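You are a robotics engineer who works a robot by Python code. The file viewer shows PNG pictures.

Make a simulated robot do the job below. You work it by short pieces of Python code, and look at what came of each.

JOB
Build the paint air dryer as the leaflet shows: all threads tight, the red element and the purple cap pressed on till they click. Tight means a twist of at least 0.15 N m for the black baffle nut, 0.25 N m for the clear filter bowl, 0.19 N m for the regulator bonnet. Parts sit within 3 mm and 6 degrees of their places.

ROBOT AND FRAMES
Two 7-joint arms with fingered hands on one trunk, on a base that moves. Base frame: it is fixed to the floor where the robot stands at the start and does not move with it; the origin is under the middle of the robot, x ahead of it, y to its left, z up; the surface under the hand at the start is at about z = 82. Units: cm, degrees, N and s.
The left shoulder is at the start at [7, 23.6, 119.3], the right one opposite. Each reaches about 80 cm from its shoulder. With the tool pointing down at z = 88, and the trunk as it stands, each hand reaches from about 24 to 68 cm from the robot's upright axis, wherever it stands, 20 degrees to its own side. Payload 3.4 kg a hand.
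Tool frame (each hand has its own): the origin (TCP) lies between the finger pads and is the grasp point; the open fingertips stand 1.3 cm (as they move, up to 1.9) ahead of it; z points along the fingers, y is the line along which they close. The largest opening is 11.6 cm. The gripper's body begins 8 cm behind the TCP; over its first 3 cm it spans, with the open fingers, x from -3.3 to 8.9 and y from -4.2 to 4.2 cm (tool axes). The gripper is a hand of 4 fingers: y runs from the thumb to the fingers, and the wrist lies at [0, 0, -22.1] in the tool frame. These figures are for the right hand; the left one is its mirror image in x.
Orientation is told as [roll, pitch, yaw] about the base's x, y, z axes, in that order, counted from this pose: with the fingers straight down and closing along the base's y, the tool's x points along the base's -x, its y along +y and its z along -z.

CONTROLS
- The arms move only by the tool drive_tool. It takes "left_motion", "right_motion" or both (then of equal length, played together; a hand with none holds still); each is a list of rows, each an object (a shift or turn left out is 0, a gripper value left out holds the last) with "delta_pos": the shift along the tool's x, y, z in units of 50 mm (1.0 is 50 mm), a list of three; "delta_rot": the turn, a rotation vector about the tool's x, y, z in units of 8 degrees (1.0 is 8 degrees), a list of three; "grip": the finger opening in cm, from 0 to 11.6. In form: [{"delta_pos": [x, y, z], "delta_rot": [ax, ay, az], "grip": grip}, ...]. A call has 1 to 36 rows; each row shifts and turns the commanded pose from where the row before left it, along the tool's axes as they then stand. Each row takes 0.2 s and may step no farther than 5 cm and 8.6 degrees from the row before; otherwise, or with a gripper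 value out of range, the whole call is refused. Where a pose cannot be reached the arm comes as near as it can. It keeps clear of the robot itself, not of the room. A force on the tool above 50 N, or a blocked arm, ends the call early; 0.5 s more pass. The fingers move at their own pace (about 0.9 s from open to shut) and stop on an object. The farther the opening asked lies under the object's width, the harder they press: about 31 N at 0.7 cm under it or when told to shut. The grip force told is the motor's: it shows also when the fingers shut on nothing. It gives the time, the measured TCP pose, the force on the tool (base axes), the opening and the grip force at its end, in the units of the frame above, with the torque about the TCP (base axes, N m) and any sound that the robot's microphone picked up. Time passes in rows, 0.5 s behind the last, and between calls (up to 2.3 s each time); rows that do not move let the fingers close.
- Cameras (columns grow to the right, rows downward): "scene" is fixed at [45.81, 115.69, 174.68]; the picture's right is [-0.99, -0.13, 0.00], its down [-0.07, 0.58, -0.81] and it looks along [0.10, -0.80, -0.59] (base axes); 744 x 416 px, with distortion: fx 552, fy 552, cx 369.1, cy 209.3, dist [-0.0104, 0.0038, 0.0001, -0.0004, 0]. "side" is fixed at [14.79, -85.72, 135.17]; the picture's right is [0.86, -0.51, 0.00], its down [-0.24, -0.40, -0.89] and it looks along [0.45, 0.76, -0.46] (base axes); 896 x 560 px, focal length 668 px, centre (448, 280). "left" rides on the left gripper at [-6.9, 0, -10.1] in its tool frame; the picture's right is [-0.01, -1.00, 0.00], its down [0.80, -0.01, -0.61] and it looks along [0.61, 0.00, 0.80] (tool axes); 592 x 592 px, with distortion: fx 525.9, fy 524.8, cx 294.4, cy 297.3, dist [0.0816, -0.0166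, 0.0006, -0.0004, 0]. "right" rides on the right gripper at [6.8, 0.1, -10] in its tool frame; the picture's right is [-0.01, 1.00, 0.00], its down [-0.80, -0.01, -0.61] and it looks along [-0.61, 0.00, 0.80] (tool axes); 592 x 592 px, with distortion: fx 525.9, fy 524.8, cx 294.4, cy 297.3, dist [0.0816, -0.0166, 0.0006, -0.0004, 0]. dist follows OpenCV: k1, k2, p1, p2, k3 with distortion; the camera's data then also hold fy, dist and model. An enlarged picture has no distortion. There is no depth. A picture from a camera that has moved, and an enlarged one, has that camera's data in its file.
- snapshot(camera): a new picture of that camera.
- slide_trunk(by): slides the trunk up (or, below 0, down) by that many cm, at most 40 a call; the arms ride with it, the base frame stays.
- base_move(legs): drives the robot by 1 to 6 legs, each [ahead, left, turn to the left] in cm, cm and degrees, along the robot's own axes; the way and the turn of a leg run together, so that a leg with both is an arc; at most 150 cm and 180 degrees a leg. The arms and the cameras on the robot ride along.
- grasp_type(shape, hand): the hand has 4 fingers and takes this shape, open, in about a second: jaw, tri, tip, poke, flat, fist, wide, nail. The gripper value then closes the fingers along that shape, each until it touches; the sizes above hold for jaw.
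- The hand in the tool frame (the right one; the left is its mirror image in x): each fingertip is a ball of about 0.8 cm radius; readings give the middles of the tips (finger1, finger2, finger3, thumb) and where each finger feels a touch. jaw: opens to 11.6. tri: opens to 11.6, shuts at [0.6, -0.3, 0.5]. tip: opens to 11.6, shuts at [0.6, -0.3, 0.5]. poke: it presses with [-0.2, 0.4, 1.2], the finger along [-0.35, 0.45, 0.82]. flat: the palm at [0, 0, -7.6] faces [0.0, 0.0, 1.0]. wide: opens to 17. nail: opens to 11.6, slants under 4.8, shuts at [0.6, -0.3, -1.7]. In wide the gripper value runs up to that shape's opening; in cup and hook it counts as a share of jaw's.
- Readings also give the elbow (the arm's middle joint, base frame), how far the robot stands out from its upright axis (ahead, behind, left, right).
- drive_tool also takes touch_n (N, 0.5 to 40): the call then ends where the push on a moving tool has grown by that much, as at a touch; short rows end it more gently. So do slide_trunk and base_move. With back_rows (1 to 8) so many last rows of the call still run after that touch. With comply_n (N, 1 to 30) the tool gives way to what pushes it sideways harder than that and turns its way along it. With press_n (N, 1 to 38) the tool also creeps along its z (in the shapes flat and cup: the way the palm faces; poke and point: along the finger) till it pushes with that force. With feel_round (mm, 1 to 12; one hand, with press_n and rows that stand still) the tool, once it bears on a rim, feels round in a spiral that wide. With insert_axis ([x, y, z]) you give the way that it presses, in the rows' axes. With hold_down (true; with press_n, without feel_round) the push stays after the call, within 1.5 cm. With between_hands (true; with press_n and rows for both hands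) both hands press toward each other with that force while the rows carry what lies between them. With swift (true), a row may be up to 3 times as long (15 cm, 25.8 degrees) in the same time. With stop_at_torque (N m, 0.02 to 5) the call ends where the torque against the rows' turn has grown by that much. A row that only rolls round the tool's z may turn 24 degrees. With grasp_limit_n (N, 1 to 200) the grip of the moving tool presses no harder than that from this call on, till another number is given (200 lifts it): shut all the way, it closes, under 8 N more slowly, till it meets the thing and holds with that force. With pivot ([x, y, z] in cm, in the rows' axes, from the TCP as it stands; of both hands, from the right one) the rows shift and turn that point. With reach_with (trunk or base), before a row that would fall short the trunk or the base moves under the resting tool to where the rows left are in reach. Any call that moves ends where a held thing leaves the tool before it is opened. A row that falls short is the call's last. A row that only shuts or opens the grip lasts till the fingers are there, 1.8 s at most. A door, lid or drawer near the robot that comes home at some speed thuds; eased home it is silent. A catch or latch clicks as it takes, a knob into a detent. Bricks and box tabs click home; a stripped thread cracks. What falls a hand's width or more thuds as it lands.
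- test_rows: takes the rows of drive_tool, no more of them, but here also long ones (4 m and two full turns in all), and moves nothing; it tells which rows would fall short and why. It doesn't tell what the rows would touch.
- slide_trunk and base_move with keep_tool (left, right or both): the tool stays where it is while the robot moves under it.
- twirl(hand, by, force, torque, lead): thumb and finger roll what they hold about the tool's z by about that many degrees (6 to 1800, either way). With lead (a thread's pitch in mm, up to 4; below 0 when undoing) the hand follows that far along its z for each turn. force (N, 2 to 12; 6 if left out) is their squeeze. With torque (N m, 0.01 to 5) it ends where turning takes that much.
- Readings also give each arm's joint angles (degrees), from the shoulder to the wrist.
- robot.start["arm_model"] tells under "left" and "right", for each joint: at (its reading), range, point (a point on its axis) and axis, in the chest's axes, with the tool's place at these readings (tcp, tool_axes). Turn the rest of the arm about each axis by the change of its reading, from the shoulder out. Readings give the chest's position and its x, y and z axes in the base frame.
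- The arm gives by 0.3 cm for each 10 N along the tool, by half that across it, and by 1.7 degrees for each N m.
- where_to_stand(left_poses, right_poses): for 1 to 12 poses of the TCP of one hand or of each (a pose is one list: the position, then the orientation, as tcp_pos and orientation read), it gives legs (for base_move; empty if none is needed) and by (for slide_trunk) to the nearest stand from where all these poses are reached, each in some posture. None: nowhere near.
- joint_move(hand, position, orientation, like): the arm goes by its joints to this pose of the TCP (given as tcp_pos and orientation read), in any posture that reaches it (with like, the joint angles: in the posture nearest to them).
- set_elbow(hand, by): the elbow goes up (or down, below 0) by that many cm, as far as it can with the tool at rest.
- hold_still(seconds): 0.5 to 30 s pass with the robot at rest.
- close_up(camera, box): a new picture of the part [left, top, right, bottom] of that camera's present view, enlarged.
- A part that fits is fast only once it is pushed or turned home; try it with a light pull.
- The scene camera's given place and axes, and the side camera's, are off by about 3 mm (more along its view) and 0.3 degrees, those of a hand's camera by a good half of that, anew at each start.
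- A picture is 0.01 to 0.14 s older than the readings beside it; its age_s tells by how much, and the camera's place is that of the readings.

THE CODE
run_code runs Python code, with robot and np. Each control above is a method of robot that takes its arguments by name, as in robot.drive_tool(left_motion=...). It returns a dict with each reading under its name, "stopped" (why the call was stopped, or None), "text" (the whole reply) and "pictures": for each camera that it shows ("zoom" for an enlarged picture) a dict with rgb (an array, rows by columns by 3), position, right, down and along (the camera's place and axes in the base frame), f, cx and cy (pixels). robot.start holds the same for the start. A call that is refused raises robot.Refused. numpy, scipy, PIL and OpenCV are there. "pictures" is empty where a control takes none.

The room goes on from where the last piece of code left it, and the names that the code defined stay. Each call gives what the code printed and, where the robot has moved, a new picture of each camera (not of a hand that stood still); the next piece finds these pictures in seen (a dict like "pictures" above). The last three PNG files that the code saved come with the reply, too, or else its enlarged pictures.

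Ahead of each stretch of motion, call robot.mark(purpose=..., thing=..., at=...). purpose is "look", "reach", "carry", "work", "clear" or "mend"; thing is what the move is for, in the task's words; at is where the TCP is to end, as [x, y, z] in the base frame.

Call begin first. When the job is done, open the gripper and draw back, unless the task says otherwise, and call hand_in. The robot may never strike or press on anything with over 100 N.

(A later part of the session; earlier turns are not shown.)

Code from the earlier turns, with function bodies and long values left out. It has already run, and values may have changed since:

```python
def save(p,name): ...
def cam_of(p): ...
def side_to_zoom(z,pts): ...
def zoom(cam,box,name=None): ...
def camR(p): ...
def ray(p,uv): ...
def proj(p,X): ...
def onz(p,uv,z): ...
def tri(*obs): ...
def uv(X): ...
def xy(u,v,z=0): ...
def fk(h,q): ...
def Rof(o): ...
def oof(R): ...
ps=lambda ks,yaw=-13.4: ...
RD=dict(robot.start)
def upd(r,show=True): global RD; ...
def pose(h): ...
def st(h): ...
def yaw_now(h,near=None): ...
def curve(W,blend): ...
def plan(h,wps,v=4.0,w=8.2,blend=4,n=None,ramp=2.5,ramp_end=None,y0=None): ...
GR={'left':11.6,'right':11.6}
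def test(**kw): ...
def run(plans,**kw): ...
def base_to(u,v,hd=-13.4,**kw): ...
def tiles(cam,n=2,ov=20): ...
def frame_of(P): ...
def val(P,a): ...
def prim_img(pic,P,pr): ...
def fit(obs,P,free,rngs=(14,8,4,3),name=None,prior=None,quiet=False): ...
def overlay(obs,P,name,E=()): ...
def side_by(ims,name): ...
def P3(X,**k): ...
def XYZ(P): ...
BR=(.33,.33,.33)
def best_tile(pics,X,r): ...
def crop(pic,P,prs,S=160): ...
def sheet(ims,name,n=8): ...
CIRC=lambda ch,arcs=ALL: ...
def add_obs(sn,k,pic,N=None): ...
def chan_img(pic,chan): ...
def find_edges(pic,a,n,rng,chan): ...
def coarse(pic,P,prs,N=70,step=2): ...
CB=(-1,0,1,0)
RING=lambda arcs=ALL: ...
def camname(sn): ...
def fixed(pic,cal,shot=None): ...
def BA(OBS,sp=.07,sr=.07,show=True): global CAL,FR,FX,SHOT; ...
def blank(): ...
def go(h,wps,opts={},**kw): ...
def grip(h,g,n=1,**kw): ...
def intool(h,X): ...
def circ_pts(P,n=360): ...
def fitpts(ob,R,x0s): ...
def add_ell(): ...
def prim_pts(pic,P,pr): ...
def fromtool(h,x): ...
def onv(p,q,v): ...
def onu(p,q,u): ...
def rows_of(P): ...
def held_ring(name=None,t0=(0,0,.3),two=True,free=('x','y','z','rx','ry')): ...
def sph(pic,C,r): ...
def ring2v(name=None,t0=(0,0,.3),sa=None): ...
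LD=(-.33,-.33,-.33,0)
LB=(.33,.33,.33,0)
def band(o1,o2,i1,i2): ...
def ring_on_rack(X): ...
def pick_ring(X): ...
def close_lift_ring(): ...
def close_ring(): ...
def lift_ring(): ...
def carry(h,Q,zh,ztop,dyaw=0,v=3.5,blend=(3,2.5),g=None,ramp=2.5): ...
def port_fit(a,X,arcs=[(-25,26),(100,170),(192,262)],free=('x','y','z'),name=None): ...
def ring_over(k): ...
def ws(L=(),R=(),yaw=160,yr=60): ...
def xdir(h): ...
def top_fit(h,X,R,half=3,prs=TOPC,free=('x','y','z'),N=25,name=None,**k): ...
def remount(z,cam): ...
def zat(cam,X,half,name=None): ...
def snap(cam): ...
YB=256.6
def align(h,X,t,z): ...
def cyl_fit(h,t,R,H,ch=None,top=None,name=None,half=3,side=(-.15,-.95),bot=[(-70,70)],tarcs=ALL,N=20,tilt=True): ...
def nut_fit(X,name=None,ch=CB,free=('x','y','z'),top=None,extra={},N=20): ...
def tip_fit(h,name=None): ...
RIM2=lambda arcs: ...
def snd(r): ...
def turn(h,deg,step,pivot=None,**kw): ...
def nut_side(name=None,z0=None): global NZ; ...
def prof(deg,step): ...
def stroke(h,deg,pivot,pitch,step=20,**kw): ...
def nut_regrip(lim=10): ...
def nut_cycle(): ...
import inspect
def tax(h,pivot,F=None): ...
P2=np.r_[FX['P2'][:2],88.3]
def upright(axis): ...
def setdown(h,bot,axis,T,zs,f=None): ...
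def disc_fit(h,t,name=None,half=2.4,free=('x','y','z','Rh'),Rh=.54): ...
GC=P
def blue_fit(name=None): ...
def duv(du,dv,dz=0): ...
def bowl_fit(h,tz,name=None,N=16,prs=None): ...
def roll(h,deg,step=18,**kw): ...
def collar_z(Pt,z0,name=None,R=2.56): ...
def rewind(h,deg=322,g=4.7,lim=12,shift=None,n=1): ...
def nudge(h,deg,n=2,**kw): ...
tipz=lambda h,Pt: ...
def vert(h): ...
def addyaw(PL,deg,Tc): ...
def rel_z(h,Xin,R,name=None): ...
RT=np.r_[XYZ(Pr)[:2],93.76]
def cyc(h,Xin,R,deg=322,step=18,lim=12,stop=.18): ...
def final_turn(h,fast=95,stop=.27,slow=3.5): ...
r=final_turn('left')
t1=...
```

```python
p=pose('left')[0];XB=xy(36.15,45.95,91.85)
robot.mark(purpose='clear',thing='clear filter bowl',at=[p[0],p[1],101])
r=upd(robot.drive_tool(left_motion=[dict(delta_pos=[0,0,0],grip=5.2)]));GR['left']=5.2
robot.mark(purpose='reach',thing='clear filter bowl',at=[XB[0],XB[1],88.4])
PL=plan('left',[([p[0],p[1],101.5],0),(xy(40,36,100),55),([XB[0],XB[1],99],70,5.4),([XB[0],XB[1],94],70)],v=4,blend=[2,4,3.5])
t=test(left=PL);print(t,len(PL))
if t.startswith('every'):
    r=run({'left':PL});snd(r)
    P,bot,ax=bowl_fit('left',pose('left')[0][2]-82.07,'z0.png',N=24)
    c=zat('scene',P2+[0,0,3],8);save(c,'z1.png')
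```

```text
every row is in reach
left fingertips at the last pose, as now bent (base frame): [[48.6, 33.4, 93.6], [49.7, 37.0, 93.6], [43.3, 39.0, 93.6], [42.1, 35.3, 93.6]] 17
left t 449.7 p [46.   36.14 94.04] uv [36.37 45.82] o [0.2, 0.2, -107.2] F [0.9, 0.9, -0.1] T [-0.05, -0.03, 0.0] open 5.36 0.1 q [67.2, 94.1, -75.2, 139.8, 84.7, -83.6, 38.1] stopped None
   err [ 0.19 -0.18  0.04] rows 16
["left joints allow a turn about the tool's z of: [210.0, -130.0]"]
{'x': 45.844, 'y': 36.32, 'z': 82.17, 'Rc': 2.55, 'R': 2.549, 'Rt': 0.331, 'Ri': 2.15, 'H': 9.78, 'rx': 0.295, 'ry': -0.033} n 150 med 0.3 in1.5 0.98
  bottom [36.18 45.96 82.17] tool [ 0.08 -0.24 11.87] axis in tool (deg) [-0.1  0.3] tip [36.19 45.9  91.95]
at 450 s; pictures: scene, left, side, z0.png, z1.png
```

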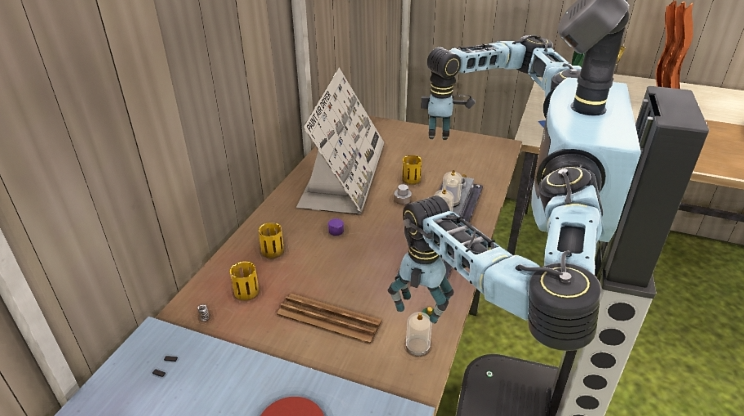

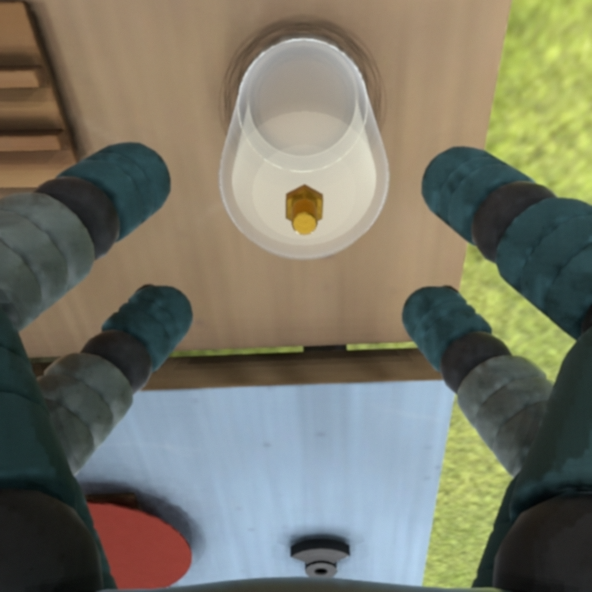

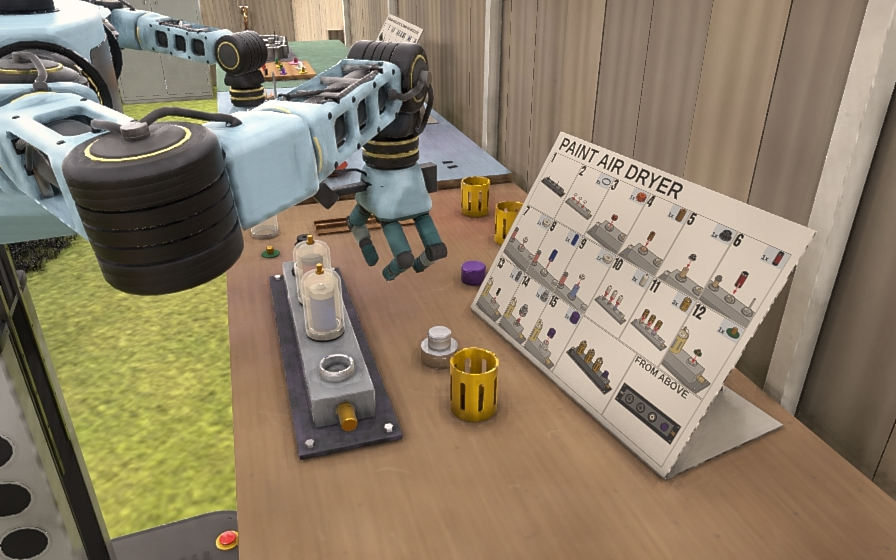

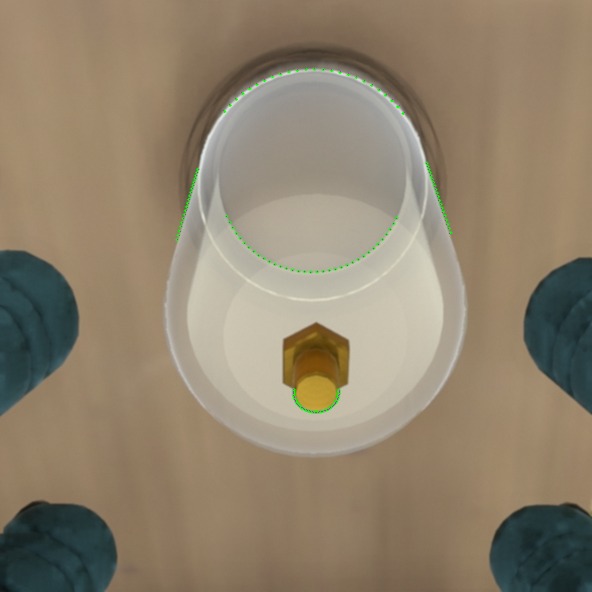

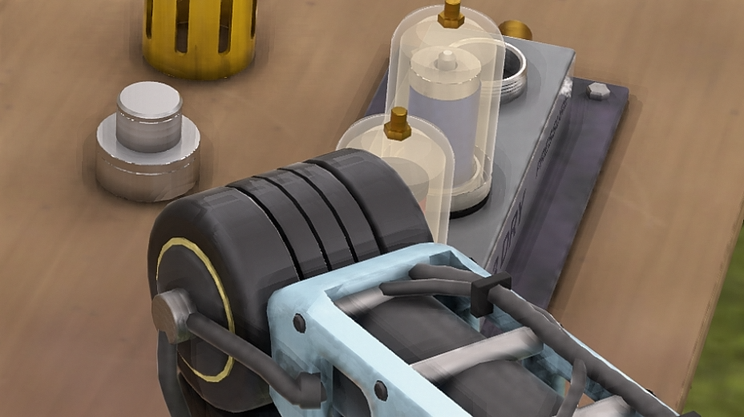

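```python
Xc=bot+4*ax
r=go('left',[([Xc[0],Xc[1],92.5],0),([Xc[0],Xc[1],88.4],0)],v=1.8,blend=.7,ramp=1.5,ramp_end=2)
P,bot,ax=bowl_fit('left',pose('left')[0][2]-82.07,N=20)
t=intool('left',bot+5.8*ax);assert np.abs(t[:2]).max()<.5
r=upd(robot.drive_tool(left_motion=[dict(delta_pos=[float(t[0]/5),float(t[1]/5),0],grip=4.4),dict(delta_pos=[0,0,0],grip=0)]+[dict(delta_pos=[0,0,0])]*2,grasp_limit_n=10));GR['left']=0
st('left');print(RD['left_fingertips'],r.get('left_touch'))
P,bot,ax=bowl_fit('left',pose('left')[0][2]-82.07);TB=intool('left',bot);TB[2]=pose('left')[0][2]-82.08;print(TB)
assert np.abs(TB[:2]).max()<.2
P1=np.r_[FX['P1'][:2],88.3];T=xy(41.42,16.95,100.2)
robot.mark(purpose='carry',thing='clear filter bowl',at=[T[0],T[1],94.3])
p=pose('left')[0]
PL=plan('left',[(p+duv(0,0,3),0),(xy(39,42,101),10),([T[0],T[1],101.4],74),(T,74)],v=3.8,blend=[2,6,1.1],ramp=3,ramp_end=3)
t=test(left=PL);print(t,len(PL));assert t.startswith('every')
r=run({'left':PL});snd(r)
bot=fromtool('left',TB);print('bowl',uv(bot))
a=zat('left',P1+[0,0,3],4.5)
Pp,prs=port_fit(zat('left',P1,3.5),P1,arcs=[(-70,70)],free=('x','y'),name='z1.png');save(a,'z0.png')
```

```text
left t 451.2 p [45.75 36.21 88.3 ] uv [36.11 45.83] o [0.1, -0.3, -107.0] F [-0.3, 1.2, 0.3] T [0.02, 0.01, 0.01] open 5.36 0.0 q [60.2, 91.7, -80.8, 136.9, 75.4, -75.2, 39.0] stopped None
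   err [-0.09 -0.09 -0.1 ] rows 5
{'x': 45.788, 'y': 36.381, 'z': 82.074, 'Rc': 2.55, 'R': 2.549, 'Rt': 0.331, 'Ri': 2.15, 'H': 9.78, 'rx': 0.483, 'ry': -0.113} n 150 med 0.49 in1.5 0.97
  bottom [36.11 46.   82.07] tool [ 0.21 -0.02  6.22] axis in tool (deg) [-0.8  0.1] tip [36.11 45.92 91.85]
left t 452.9 p [45.74 36.41 88.35] uv [36.06 46.02] o [0.1, -0.3, -107.0] F [-0.4, 0.2, -0.2] T [0.0, -0.02, 0.03] open 3.51 6.9 q [60.1, 92.0, -80.7, 136.7, 75.5, -75.1, 38.6] stopped None
[[-1.94, 2.49, 0.45], [1.94, 2.49, 0.43], [1.94, -2.41, 0.39], [-1.82, -2.47, 0.37]] [[-1.39, 2.13, 0.37], [1.38, 2.12, 0.44], [1.33, -2.0, 0.38], [-1.38, -1.98, 0.4]]
{'x': 45.763, 'y': 36.333, 'z': 82.234, 'Rc': 2.55, 'R': 2.549, 'Rt': 0.331, 'Ri': 2.15, 'H': 9.78, 'rx': 0.735, 'ry': 0.007} n 130 med 0.16 in1.5 0.95
  bottom [36.1  45.95 82.23] tool [-0.03  0.03  6.12] axis in tool (deg) [-1.   0.3] tip [36.13 45.83 92.01]
[-0.03  0.03  6.27]
every row is in reach
left fingertips at the last pose, as now bent (base frame): [[47.2, 8.0, 99.8], [44.0, 10.0, 99.8], [41.4, 5.9, 99.8], [44.5, 3.9, 99.8]] 16
left t 457.3 p [ 44.13   6.92 100.28] uv [41.32 16.96] o [0.0, 0.2, -32.9] F [0.1, -0.3, -1.1] T [0.03, 0.02, -0.02] open 3.42 10.1 q [85.7, 24.7, -80.0, 118.6, 90.5, -99.1, 159.8] stopped None
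   err [-0.09  0.03  0.08] rows 15
["left joints allow a turn about the tool's z of: [330.0, -10.0]"]
bowl [41.35 16.99 94.01]
{'x': 44.26, 'y': 6.748, 'z': 88.3, 'R': 2.0} n 35 med 0.56 in1.5 0.86
port [41.49 16.82 88.3 ]
at 457 s; pictures: scene, left, side, z1.png, z0.png
```

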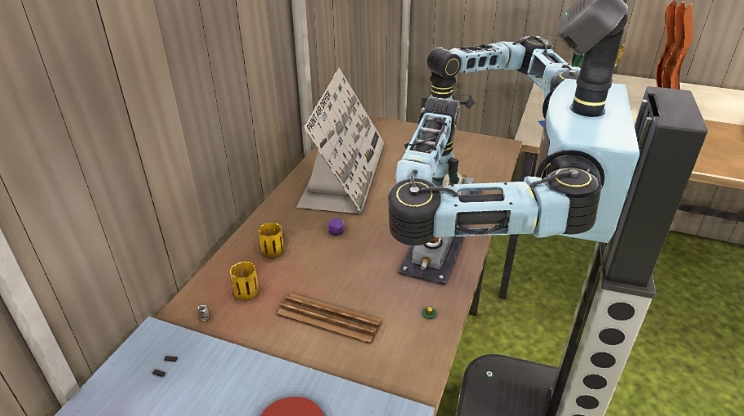

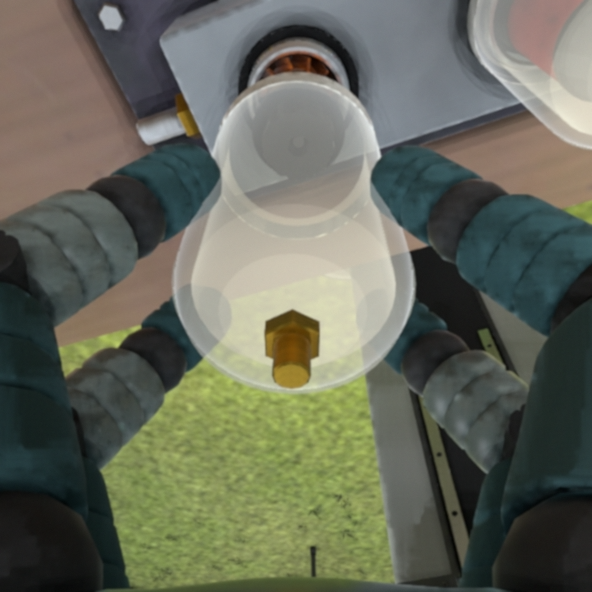

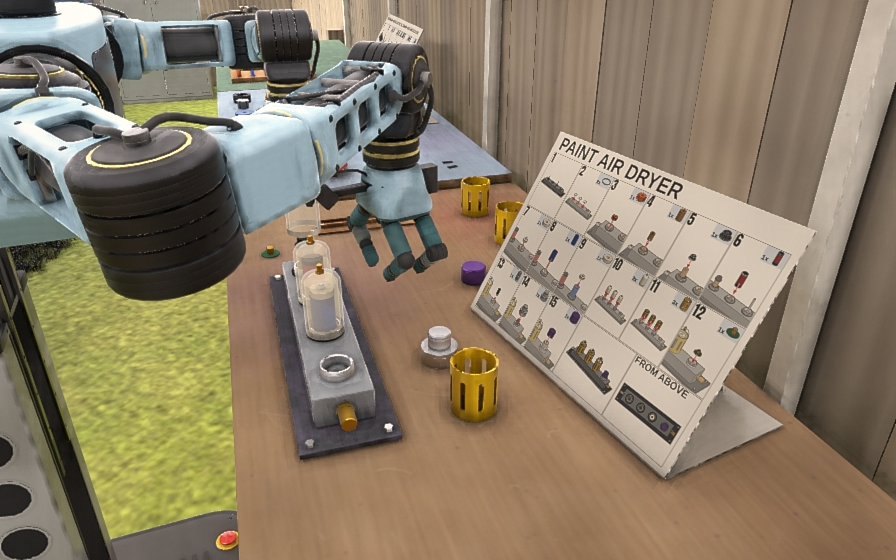

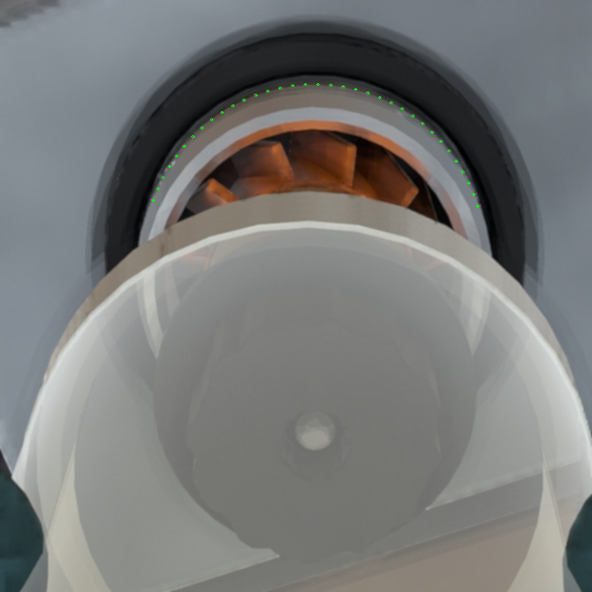

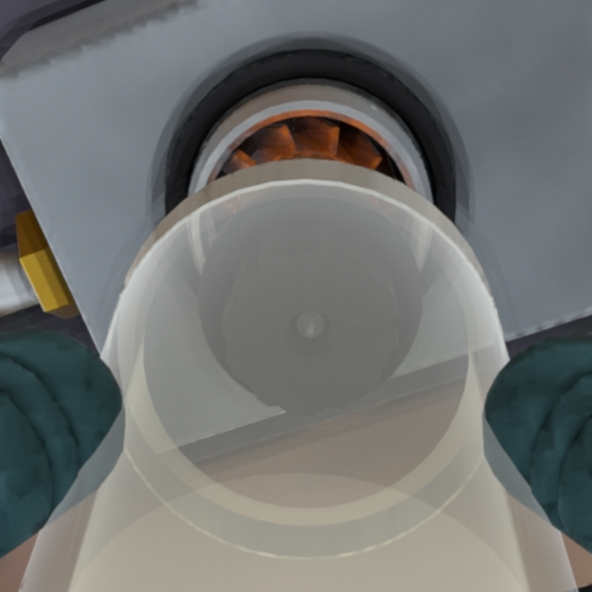

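```python
a1=zat('left',P1,3.5)
prs=[(('circ','R',0,[(-60,60)]),BR)]
Pp=fit([(a1,prs)],P3(xy(41.24,16.91,88.3),R=2.0),['x','y'],rngs=(6,4,3),name='z0.png');print(uv(XYZ(Pp)),'rod',uv(onz(a1,[315,433],92.6)),uv(onz(a1,[315,433],92.4)))
```

```text
{'x': 44.063, 'y': 6.876, 'z': 88.3, 'R': 2.0} n 30 med 0.15 in1.5 1.0
[41.27 16.9  88.3 ] rod [41.23 16.92 92.6 ] [41.16 16.94 92.4 ]
at 457 s; pictures: z0.png
```

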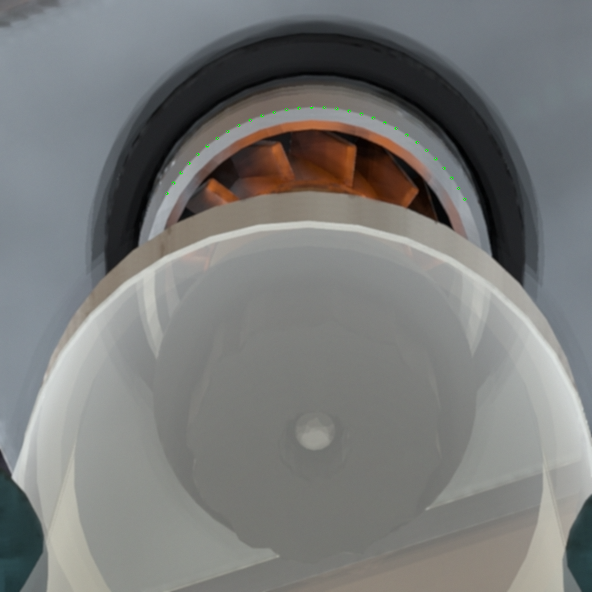

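```python
TB[0]=.03;bot=fromtool('left',TB);T=XYZ(Pp)
PL=setdown('left',bot,vert('left'),T,[93.7,93.1,92.3,91.4,90.5,89.7,89.1,88.85,88.75])
r=run({'left':PL},touch_n=2.5);snd(r)
a=zat('left',P1+[0,0,3],4.0);bot=fromtool('left',TB);print('bowl',uv(bot))
prt=[(('circ','R',0,[(-60,100),(260,300)]),None)]
Pr=fit([(a,prt)],coarse(a,P3(np.r_[T[:2],91.6],R=1.65),prt,N=12),['x','y'],rngs=(8,5,3),name='z0.png');print('flange',uv(XYZ(Pr)))
```

```text
left t 460.4 p [44.46  6.84 95.01] uv [41.66 16.96] o [0.0, 0.2, -32.7] F [-1.6, 0.3, -0.3] T [0.0, -0.01, -0.01] open 3.42 10.1 q [80.6, 25.4, -85.4, 118.7, 82.8, -94.5, 158.9] stopped None
   err [ 0.39  0.01 -0.01] rows 9
["left joints allow a turn about the tool's z of: [330.0, -10.0]"]
bowl [41.63 17.01 88.74]
{'x': 44.284, 'y': 6.852, 'z': 91.6, 'R': 1.65} n 42 med 0.3 in1.5 0.88
flange [41.49 16.93 91.6 ]
at 460 s; pictures: scene, left, side, z0.png
```

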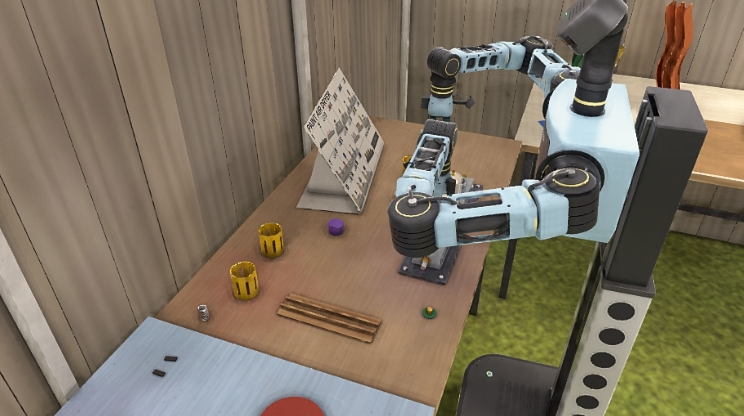

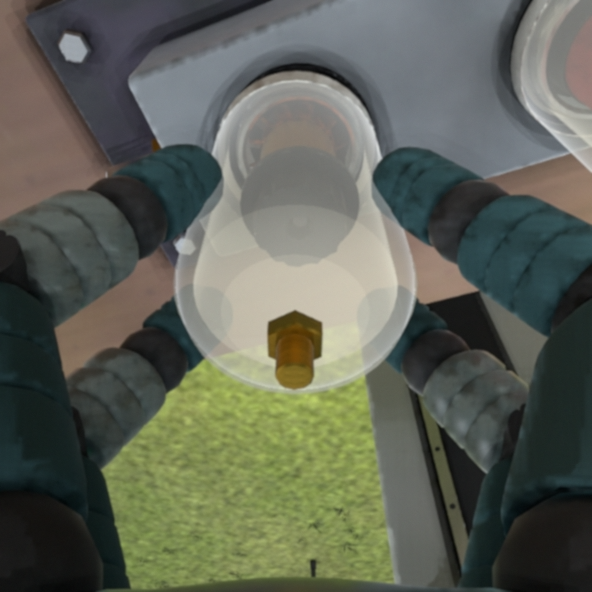

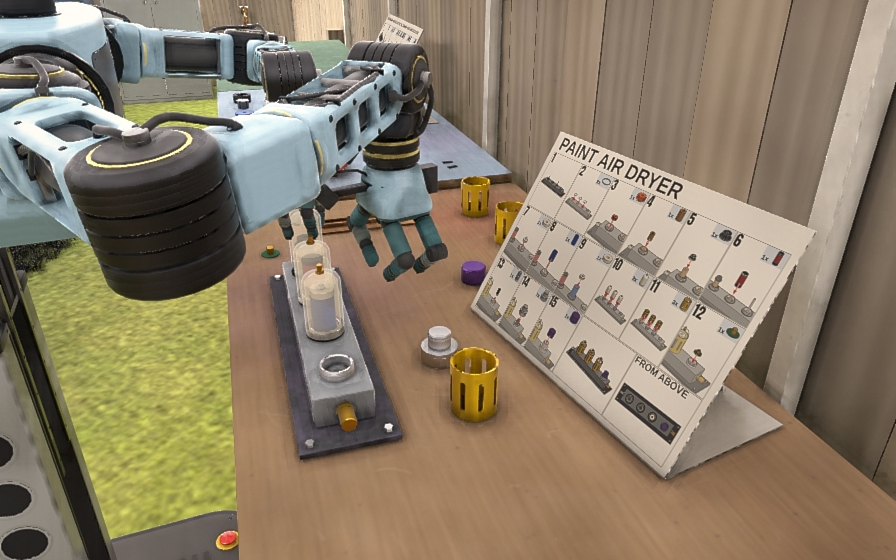

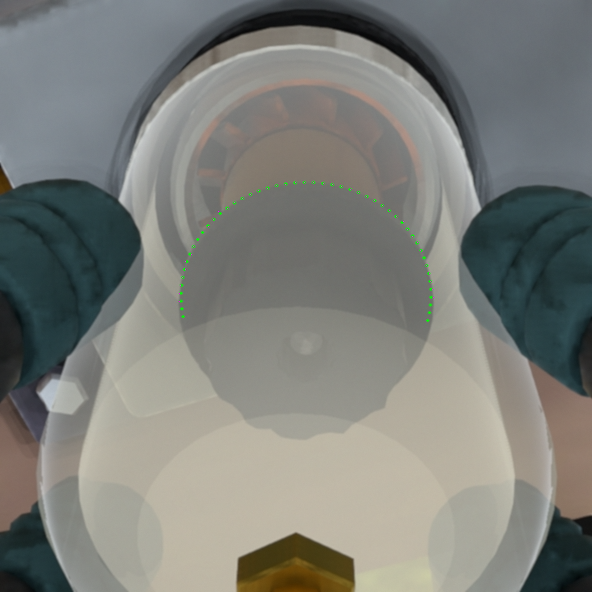

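```python
T=bot+duv(-.15,-.08)
PL=setdown('left',bot,vert('left'),T,[88.65,88.5,88.35,88.2,88.05,87.9,87.75,87.6],f=[.8])
r=run({'left':PL},touch_n=3);snd(r);z_touch=fromtool('left',TB)[2];print('bottom',z_touch)
src=inspect.getsource(rel_z).replace("[(80,280)]","ARCS").replace("np.r_[Xin[:2],95.5],3.2","np.r_[Xin[:2],(Xin[2]+97)/2],3.8")
exec(src);ARCS=[(-60,100),(260,300)]
RT=np.r_[XYZ(Pr)[:2],91.6]
z=rel_z('left',RT,1.65,'z1.png')
if r['stopped'] and z_touch<88.25:
    robot.mark(purpose='work',thing='clear filter bowl',at=[float(x) for x in pose('left')[0]-[0,0,.7]])
    r=roll('left',322,16,press_n=4,stop_at_torque=.2);rel_z('left',RT,1.65,'z0.png')
```

```text
left t 462.3 p [44.19  6.89 94.34] uv [41.39 16.94] o [0.0, -0.5, -32.8] F [1.6, 0.6, -2.1] T [0.0, 0.02, 0.03] open 3.43 10.2 q [80.0, 25.4, -86.1, 119.3, 81.4, -93.9, 159.5] stopped stopped in row 7 (left hand): the force on the tool changed by as much as was asked; the commanded pose now lies on the row's line, as far along as the tool got
   err [-0.09  0.08  0.47] rows 8
["left joints allow a turn about the tool's z of: [330.0, -10.0]", "stopped in row 7 (left hand): the force on the tool changed by as much as was asked; the commanded pose now lies on the row's line, as far along as the tool got"]
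bottom 88.0699769463227
  bowl bottom by tip 88.054
 roll 322 t 467.4 dq7 -321.6 q7 -162.1 uv [41.22 16.96 94.06] dz -0.28 o [-0.1, -0.3, 5.1] F [4.3, 0.8, 2.4] T [-0.01, -0.01, 0.0] elbow z 116.97 None []
  bowl bottom by tip 87.797
at 467 s; pictures: scene, left, side, z1.png, z0.png
```

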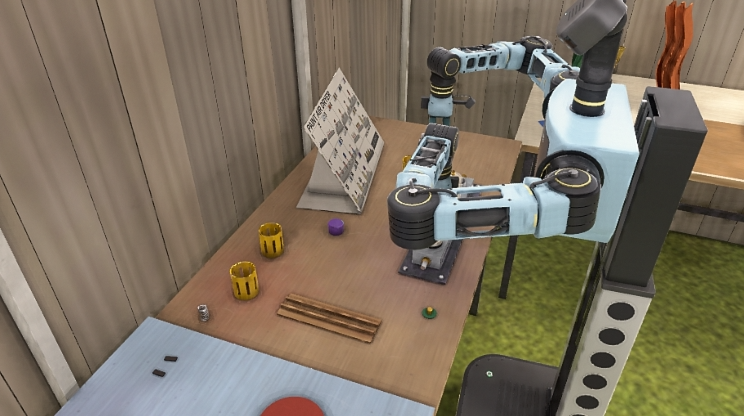

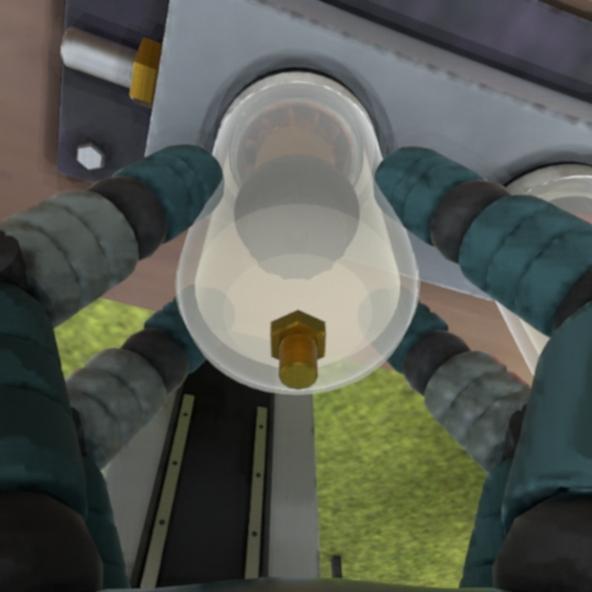

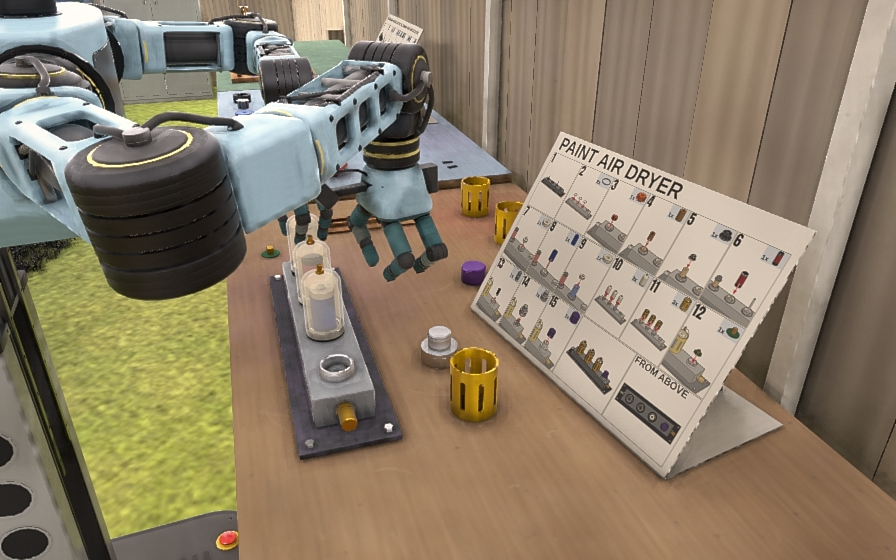

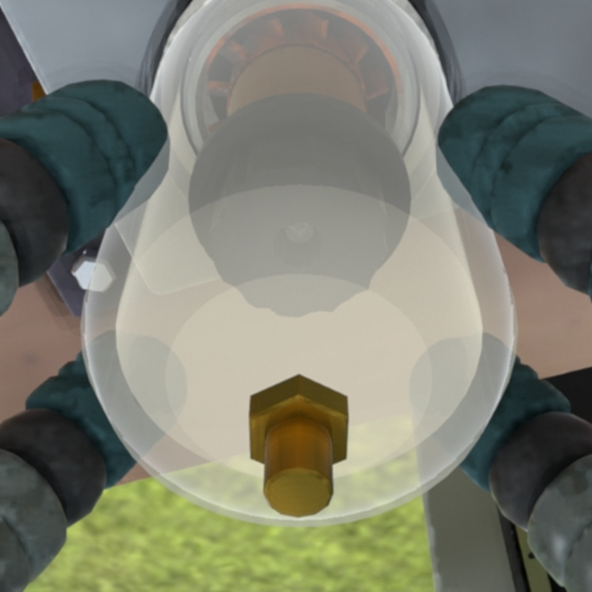

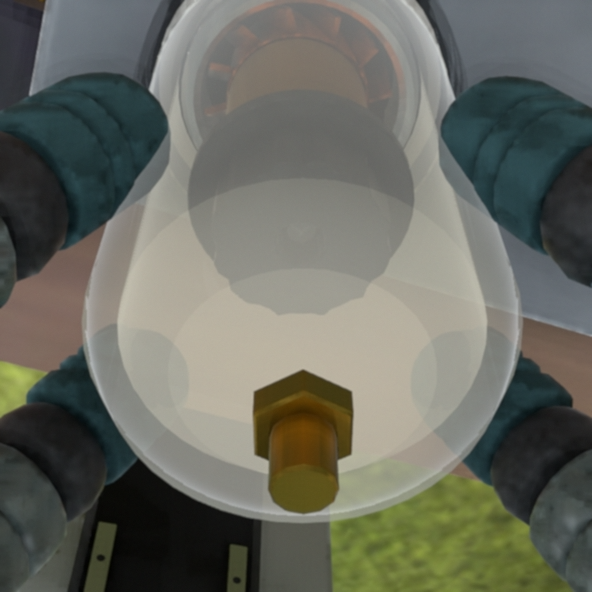

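```python
r,z=cyc('left',RT,1.65)
if not r['stopped']: r,z=cyc('left',RT,1.65,step=16)
if not r['stopped'] and 87.4<z<87.6:
    F=np.array(RD['left_force']);rewind('left',lim=15,shift=[float(np.clip(F[0]*.025,-.08,.08)),float(np.clip(F[1]*.025,-.08,.08)),0],n=2)
    r=final_turn('left');rel_z('left',RT,1.65,'z0.png')
```

```text
rewound: F [-1.6, -0.4, -0.1] [41.1  16.9  94.23] q7 157.5 None None
 grip 8.3 3.29 F [-0.5, -1.2, -0.6] [[-1.53, 1.95, 0.51], [1.5, 1.96, 0.53], [1.58, -1.81, 0.32], [-1.73, -2.03, 0.48]]
 roll 322 t 478.2 dq7 -320.0 q7 -162.7 uv [41.23 16.92 93.92] dz -0.06 o [-0.1, -0.2, 5.0] F [-1.4, -1.8, 4.5] T [-0.01, 0.01, 0.04] elbow z 115.79 None []
  bowl bottom by tip 87.656
 rewound: F [0.4, -0.5, -0.8] [41.32 17.01 94.06] q7 157.6 None None
 grip 8.5 3.38 F [-0.6, -0.2, 0.1] [[-1.67, 1.88, 0.45], [1.58, 1.92, 0.5], [1.59, -1.84, 0.36], [-1.55, -1.96, 0.38]]
 roll 322 t 489.5 dq7 -320.1 q7 -162.6 uv [41.28 16.95 93.67] dz -0.2 o [0.1, 0.0, 4.8] F [1.5, -1.2, 3.7] T [-0.04, -0.03, 0.05] elbow z 115.77 None []
  bowl bottom by tip 87.422
 rewound: F [0.2, 0.0, 0.1] [41.18 16.99 93.55] q7 157.6 None None
 grip 12.2 3.41 F [0.1, 0.2, 0.8] [[-1.61, 2.09, 0.38], [1.57, 2.0, 0.43], [1.4, -1.9, 0.45], [-1.56, -2.03, 0.4]]
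 final dq7 -134.8 of 182.0 q7 22.7 F [3.2, 0.2, 0.3] T [0.0, 0.04, 0.06] stopped in row 24 (left hand): the torque grew by the amount asked; the commanded pose is now the measured one []
  bowl bottom by tip 87.36
at 502 s; pictures: scene, left, side, z0.png
```

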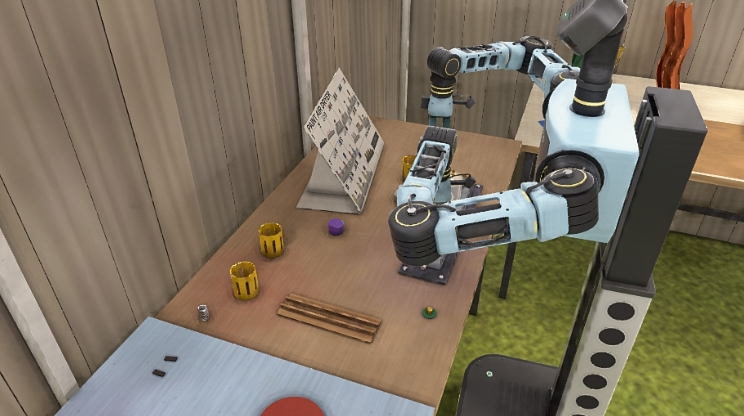

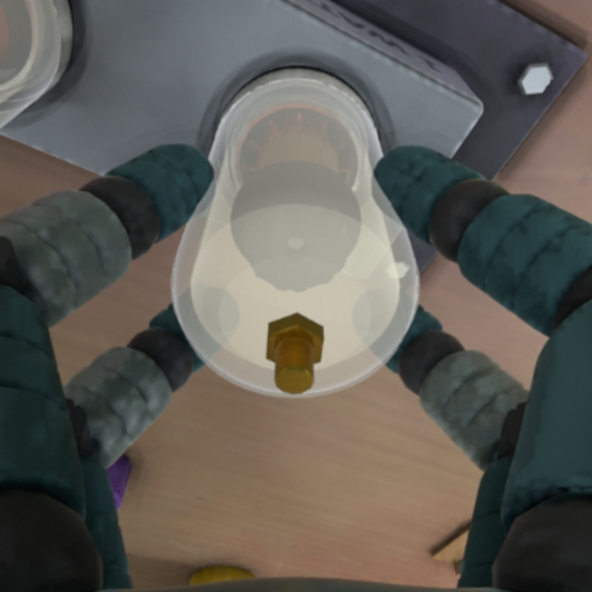

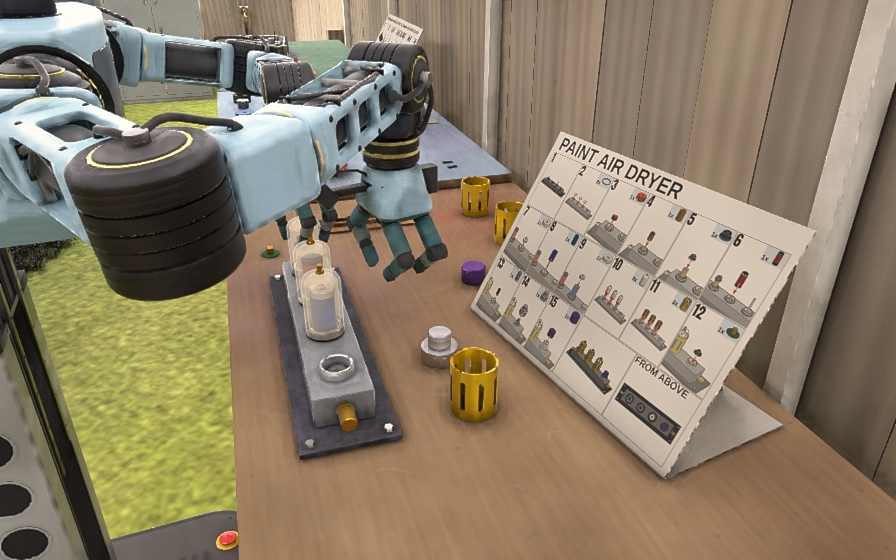

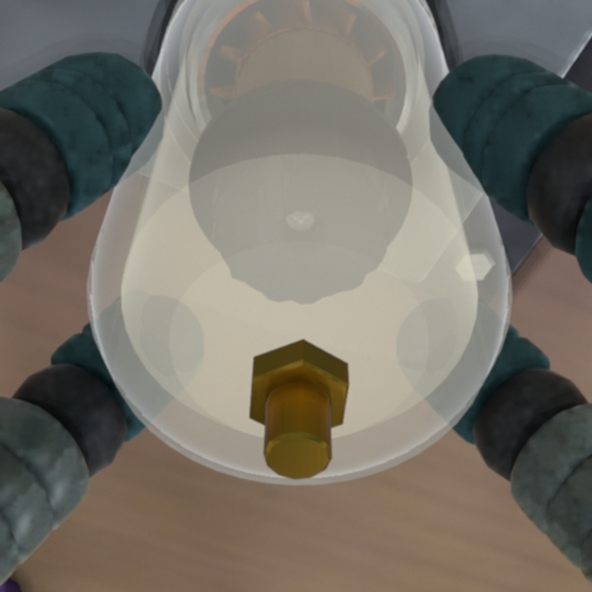

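```python
t1=nudge('left',4,3)
if t1<.32: t1=nudge('left',2.0,2)
z1=robot.close_up(camera='side',box=[560,270,760,400])['pictures']['zoom'];save(z1,'z0.png')
z2=robot.close_up(camera='side',box=[465,245,665,400])['pictures']['zoom'];save(z2,'z1.png')
```

```text
nudge 4 yaw -168.6 -> -171.9 T [0.02, -0.01, 0.41] F [1.3, 0.5, 0.9] grip 14.6 None []
at 503 s; pictures: scene, left, side, z0.png, z1.png
```

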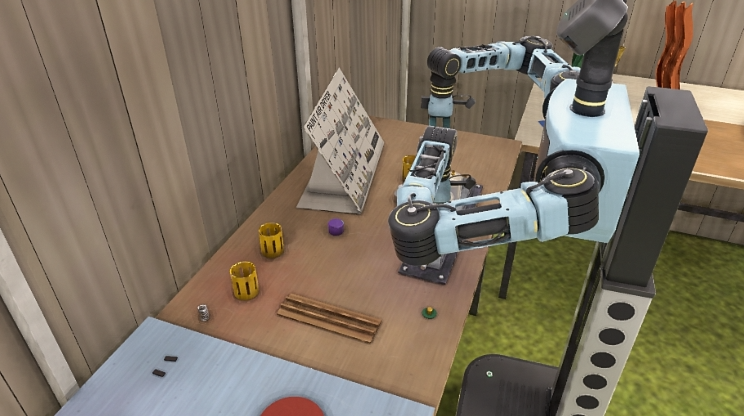

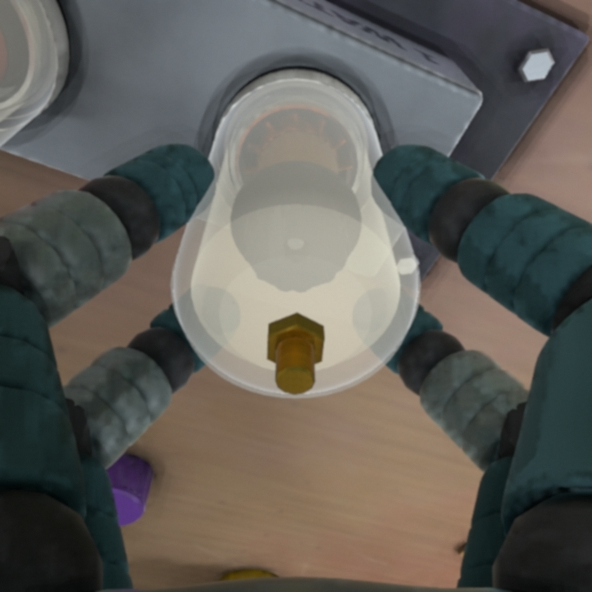

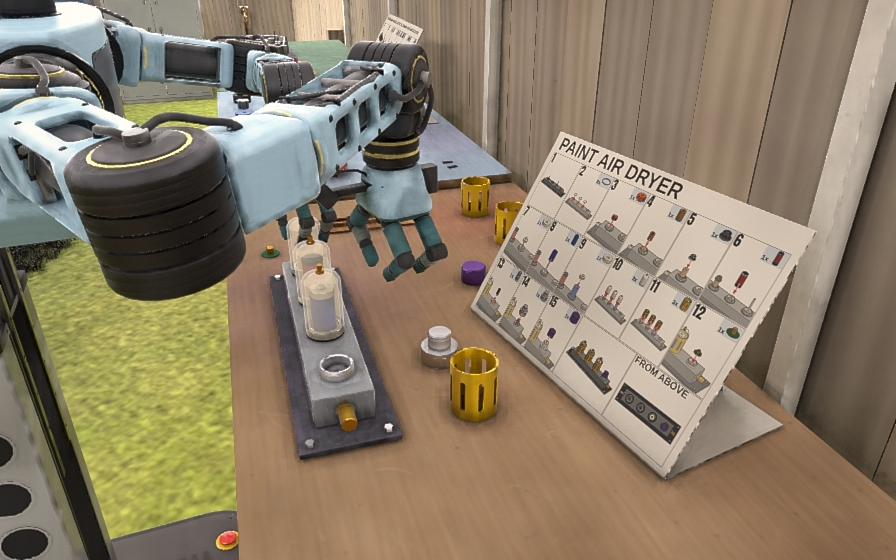

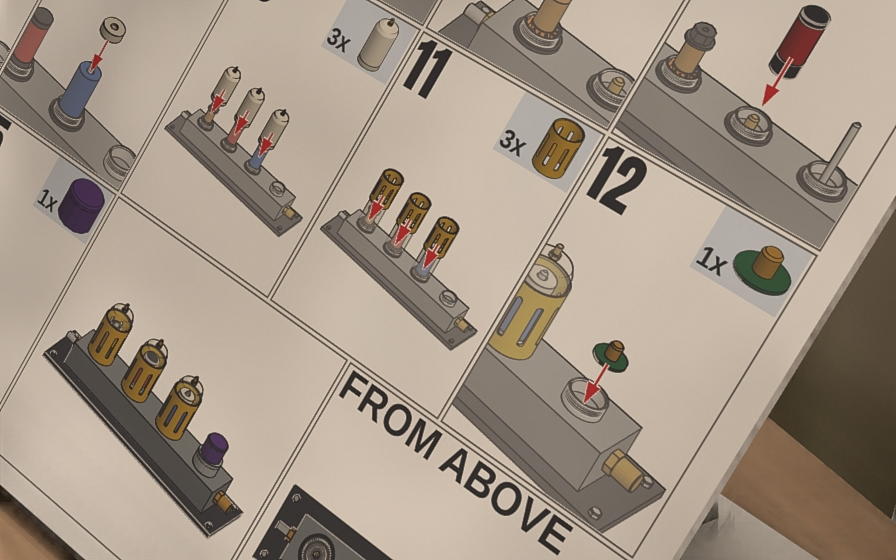

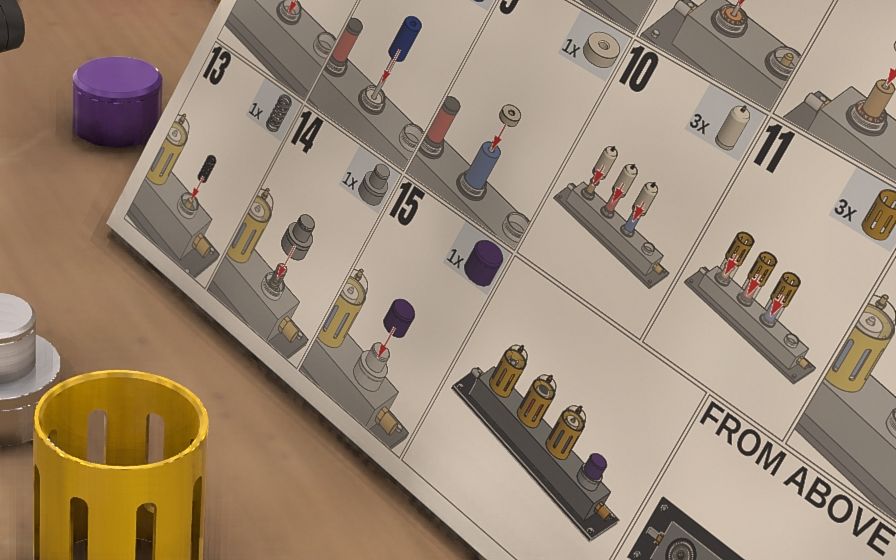

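```python
z1=robot.close_up(camera='side',box=[662,318,742,398])['pictures']['zoom']
# rectify the leaflet plane
A0=xy(64.7,6.2,82);A1=xy(72.5,-35,82);A2=xy(79,8.4,108.5)
ex=(A1-A0)/np.linalg.norm(A1-A0);ey=A2-A0;ey-=ex*(ey@ex);ey/=np.linalg.norm(ey)
import cv2
def rect(pic,x0,x1,y0,y1,s=70):
    X,Y=np.meshgrid(np.arange(x0,x1,1/s),np.arange(y1,y0,-1/s));W=A0+X[...,None]*ex+Y[...,None]*ey
    q=proj(pic,W.reshape(-1,3)).reshape(X.shape+(2,)).astype(np.float32)
    return cv2.remap(pic['rgb'],q[...,0],q[...,1],cv2.INTER_CUBIC)
z1=robot.close_up(camera='side',box=[640,300,760,400])['pictures']['zoom']
i1=rect(z1,33,43,8,19,s=60)
z2=zat('right',A0+17*ex+4*ey,5.5);i2=rect(z2,13,21,0,9,s=75)
side_by([i1,i2],'z0.png')
```

```text
at 503 s; pictures: z0.png
```

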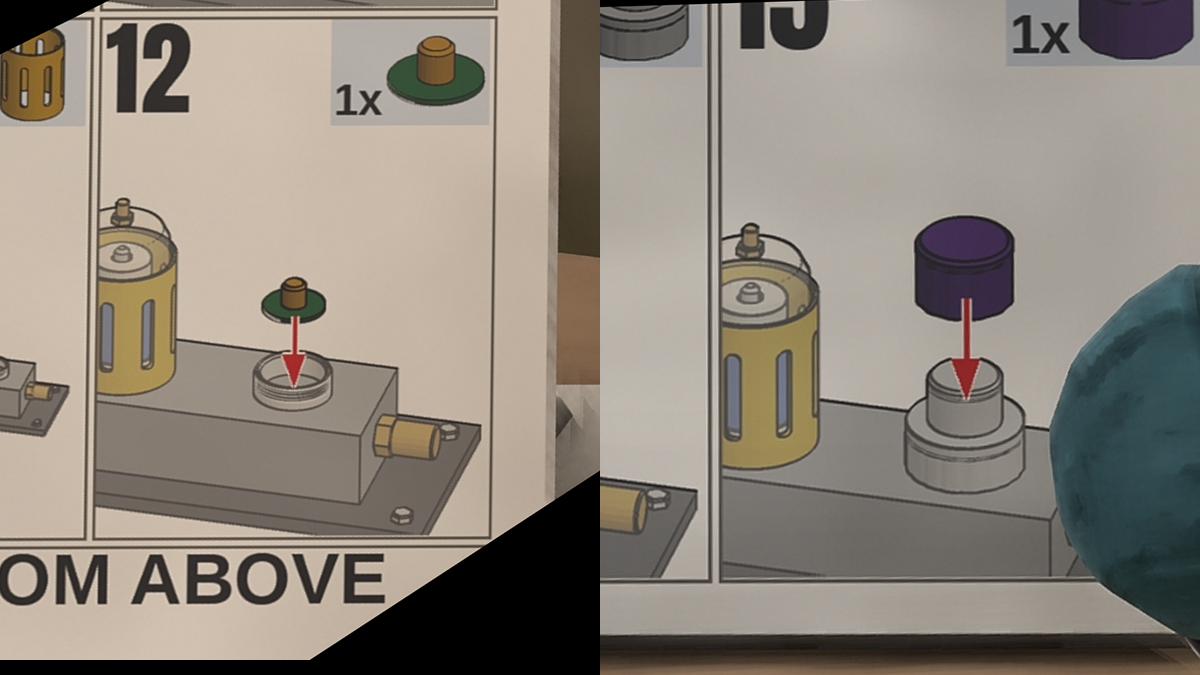

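```python
p=pose('left')[0];K=xy(60,49.3,99)
robot.mark(purpose='clear',thing='clear filter bowl',at=[float(x) for x in K])
r=upd(robot.drive_tool(left_motion=[dict(delta_pos=[0,0,0],grip=5.2)]));GR['left']=5.2
Xg=XYZ(GC)
robot.mark(purpose='reach',thing='yellow guard',at=[Xg[0],Xg[1],88.5])
r=upd(robot.grasp_type(shape='jaw',hand='right'));GR['right']=RD['right_opening']
yl=yaw_now('left',180);print(yl)
PL=plan('left',[([p[0],p[1],101.5],0),(K,166.6+29.3-yl,6.2)],v=4.2,blend=2)
PR=plan('right',[([Xg[0],Xg[1],98],-14.6,6.2),([Xg[0],Xg[1],92],-14.6)],blend=3,n=len(PL)-1)
t=test(left=PL,right=PR);print(t);assert t.startswith('every')
r=run({'left':PL,'right':PR});snd(r)
def guard_fit(h,Xt,name=None,N=20,tilt=True,held=False):
    a=zat(h,np.array(Xt)-[0,0,2.2],4.8);H=7.0
    arcs=[(-25,25),(75,115),(160,200),(245,285)] if held else [(60,300)]
    pa=[(('circ','R',0,[(70,290)]),None),(('circ','Ri',0,[(-60,60)]),None),(('circ','R',lambda P:-P['H'],[(-30,30)] if held else [(-55,55)]),YB)]
    P=P3(Xt,R=2.867,Ri=2.66,H=H,rx=0,ry=0)
    P=coarse(a,P,pa[:2],N=N);P=fit([(a,pa[:2])],P,['x','y','z'],rngs=(8,5,3),quiet=True)
    P=fit([(a,pa)],P,['x','y','z']+(['rx','ry'] if tilt else []),rngs=(10,6,3),name=name)
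    Xt,Rm=frame_of(P);bot=Xt-H*Rm[:,2]
    # slot phase on the far inner wall
    d=Xt-np.array(a['position']);a0=np.arctan2(d[1],d[0]);th=a0+np.radians(np.linspace(-67.5,67.5,271));out=[]
    for dz in (2.2,2.6,3.0):
        W=Xt-dz*Rm[:,2]+2.75*np.stack([np.cos(th),np.sin(th),0*th],1);q=proj(a,W).astype(int).clip(0,591);c=a['rgb'][q[:,1],q[:,0]].astype(float)
        out.append(c[:,2]/(c[:,0]+5))
    s=np.mean(out,0);s-=s.mean();ph=np.degrees(np.angle((s*np.hanning(len(s))*np.exp(8j*(th+np.radians(13.4)))).sum()))/8
    print('  top',uv(Xt),'bot',uv(bot),'tool',intool(h,Xt),intool(h,bot),'slot phase',round(ph,1));return P,bot,Rm[:,2],ph
print(LB,LD,BR,CB)
```

```text
187.5
every row is in reach
left fingertips at the last pose, as now bent (base frame): [[69.0, 30.2, 98.7], [72.6, 31.3, 98.7], [70.8, 37.9, 98.7], [67.1, 36.9, 98.7]]
right fingertips at the last pose, as now bent (base frame): [[51.5, -23.1, 91.5], [55.2, -24.0, 91.5], [52.2, -36.5, 91.5], [48.6, -35.7, 91.5]]
left t 509.7 p [70.01 34.08 99.15] uv [60.21 49.38] o [0.1, 0.3, -164.5] F [0.6, 0.6, -0.1] T [-0.05, -0.06, -0.02] open 6.0 0.1 q [85.2, 51.6, -79.1, 76.8, 85.2, -95.8, -40.8] stopped None
   err [0.22 0.03 0.15] rows 14
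right t 509.7 p [ 51.84 -29.82  91.96] uv [ 57.34 -16.99] o [0.0, 0.1, -13.4] F [0.0, -0.1, -0.5] T [0.01, 0.02, 0.0] open 6.19 0.0 q [77.1, 65.9, -83.1, 100.1, 84.0, -86.1, -51.5] stopped None
   err [-0.03  0.05 -0.04] rows 14
["left joints allow a turn about the tool's z of: [130.0, -210.0]", "right joints allow a turn about the tool's z of: [220.0, -120.0]"]
(0.33, 0.33, 0.33, 0) (-0.33, -0.33, -0.33, 0) (0.33, 0.33, 0.33) (-1, 0, 1, 0)
at 510 s; pictures: scene, right, left, side
```

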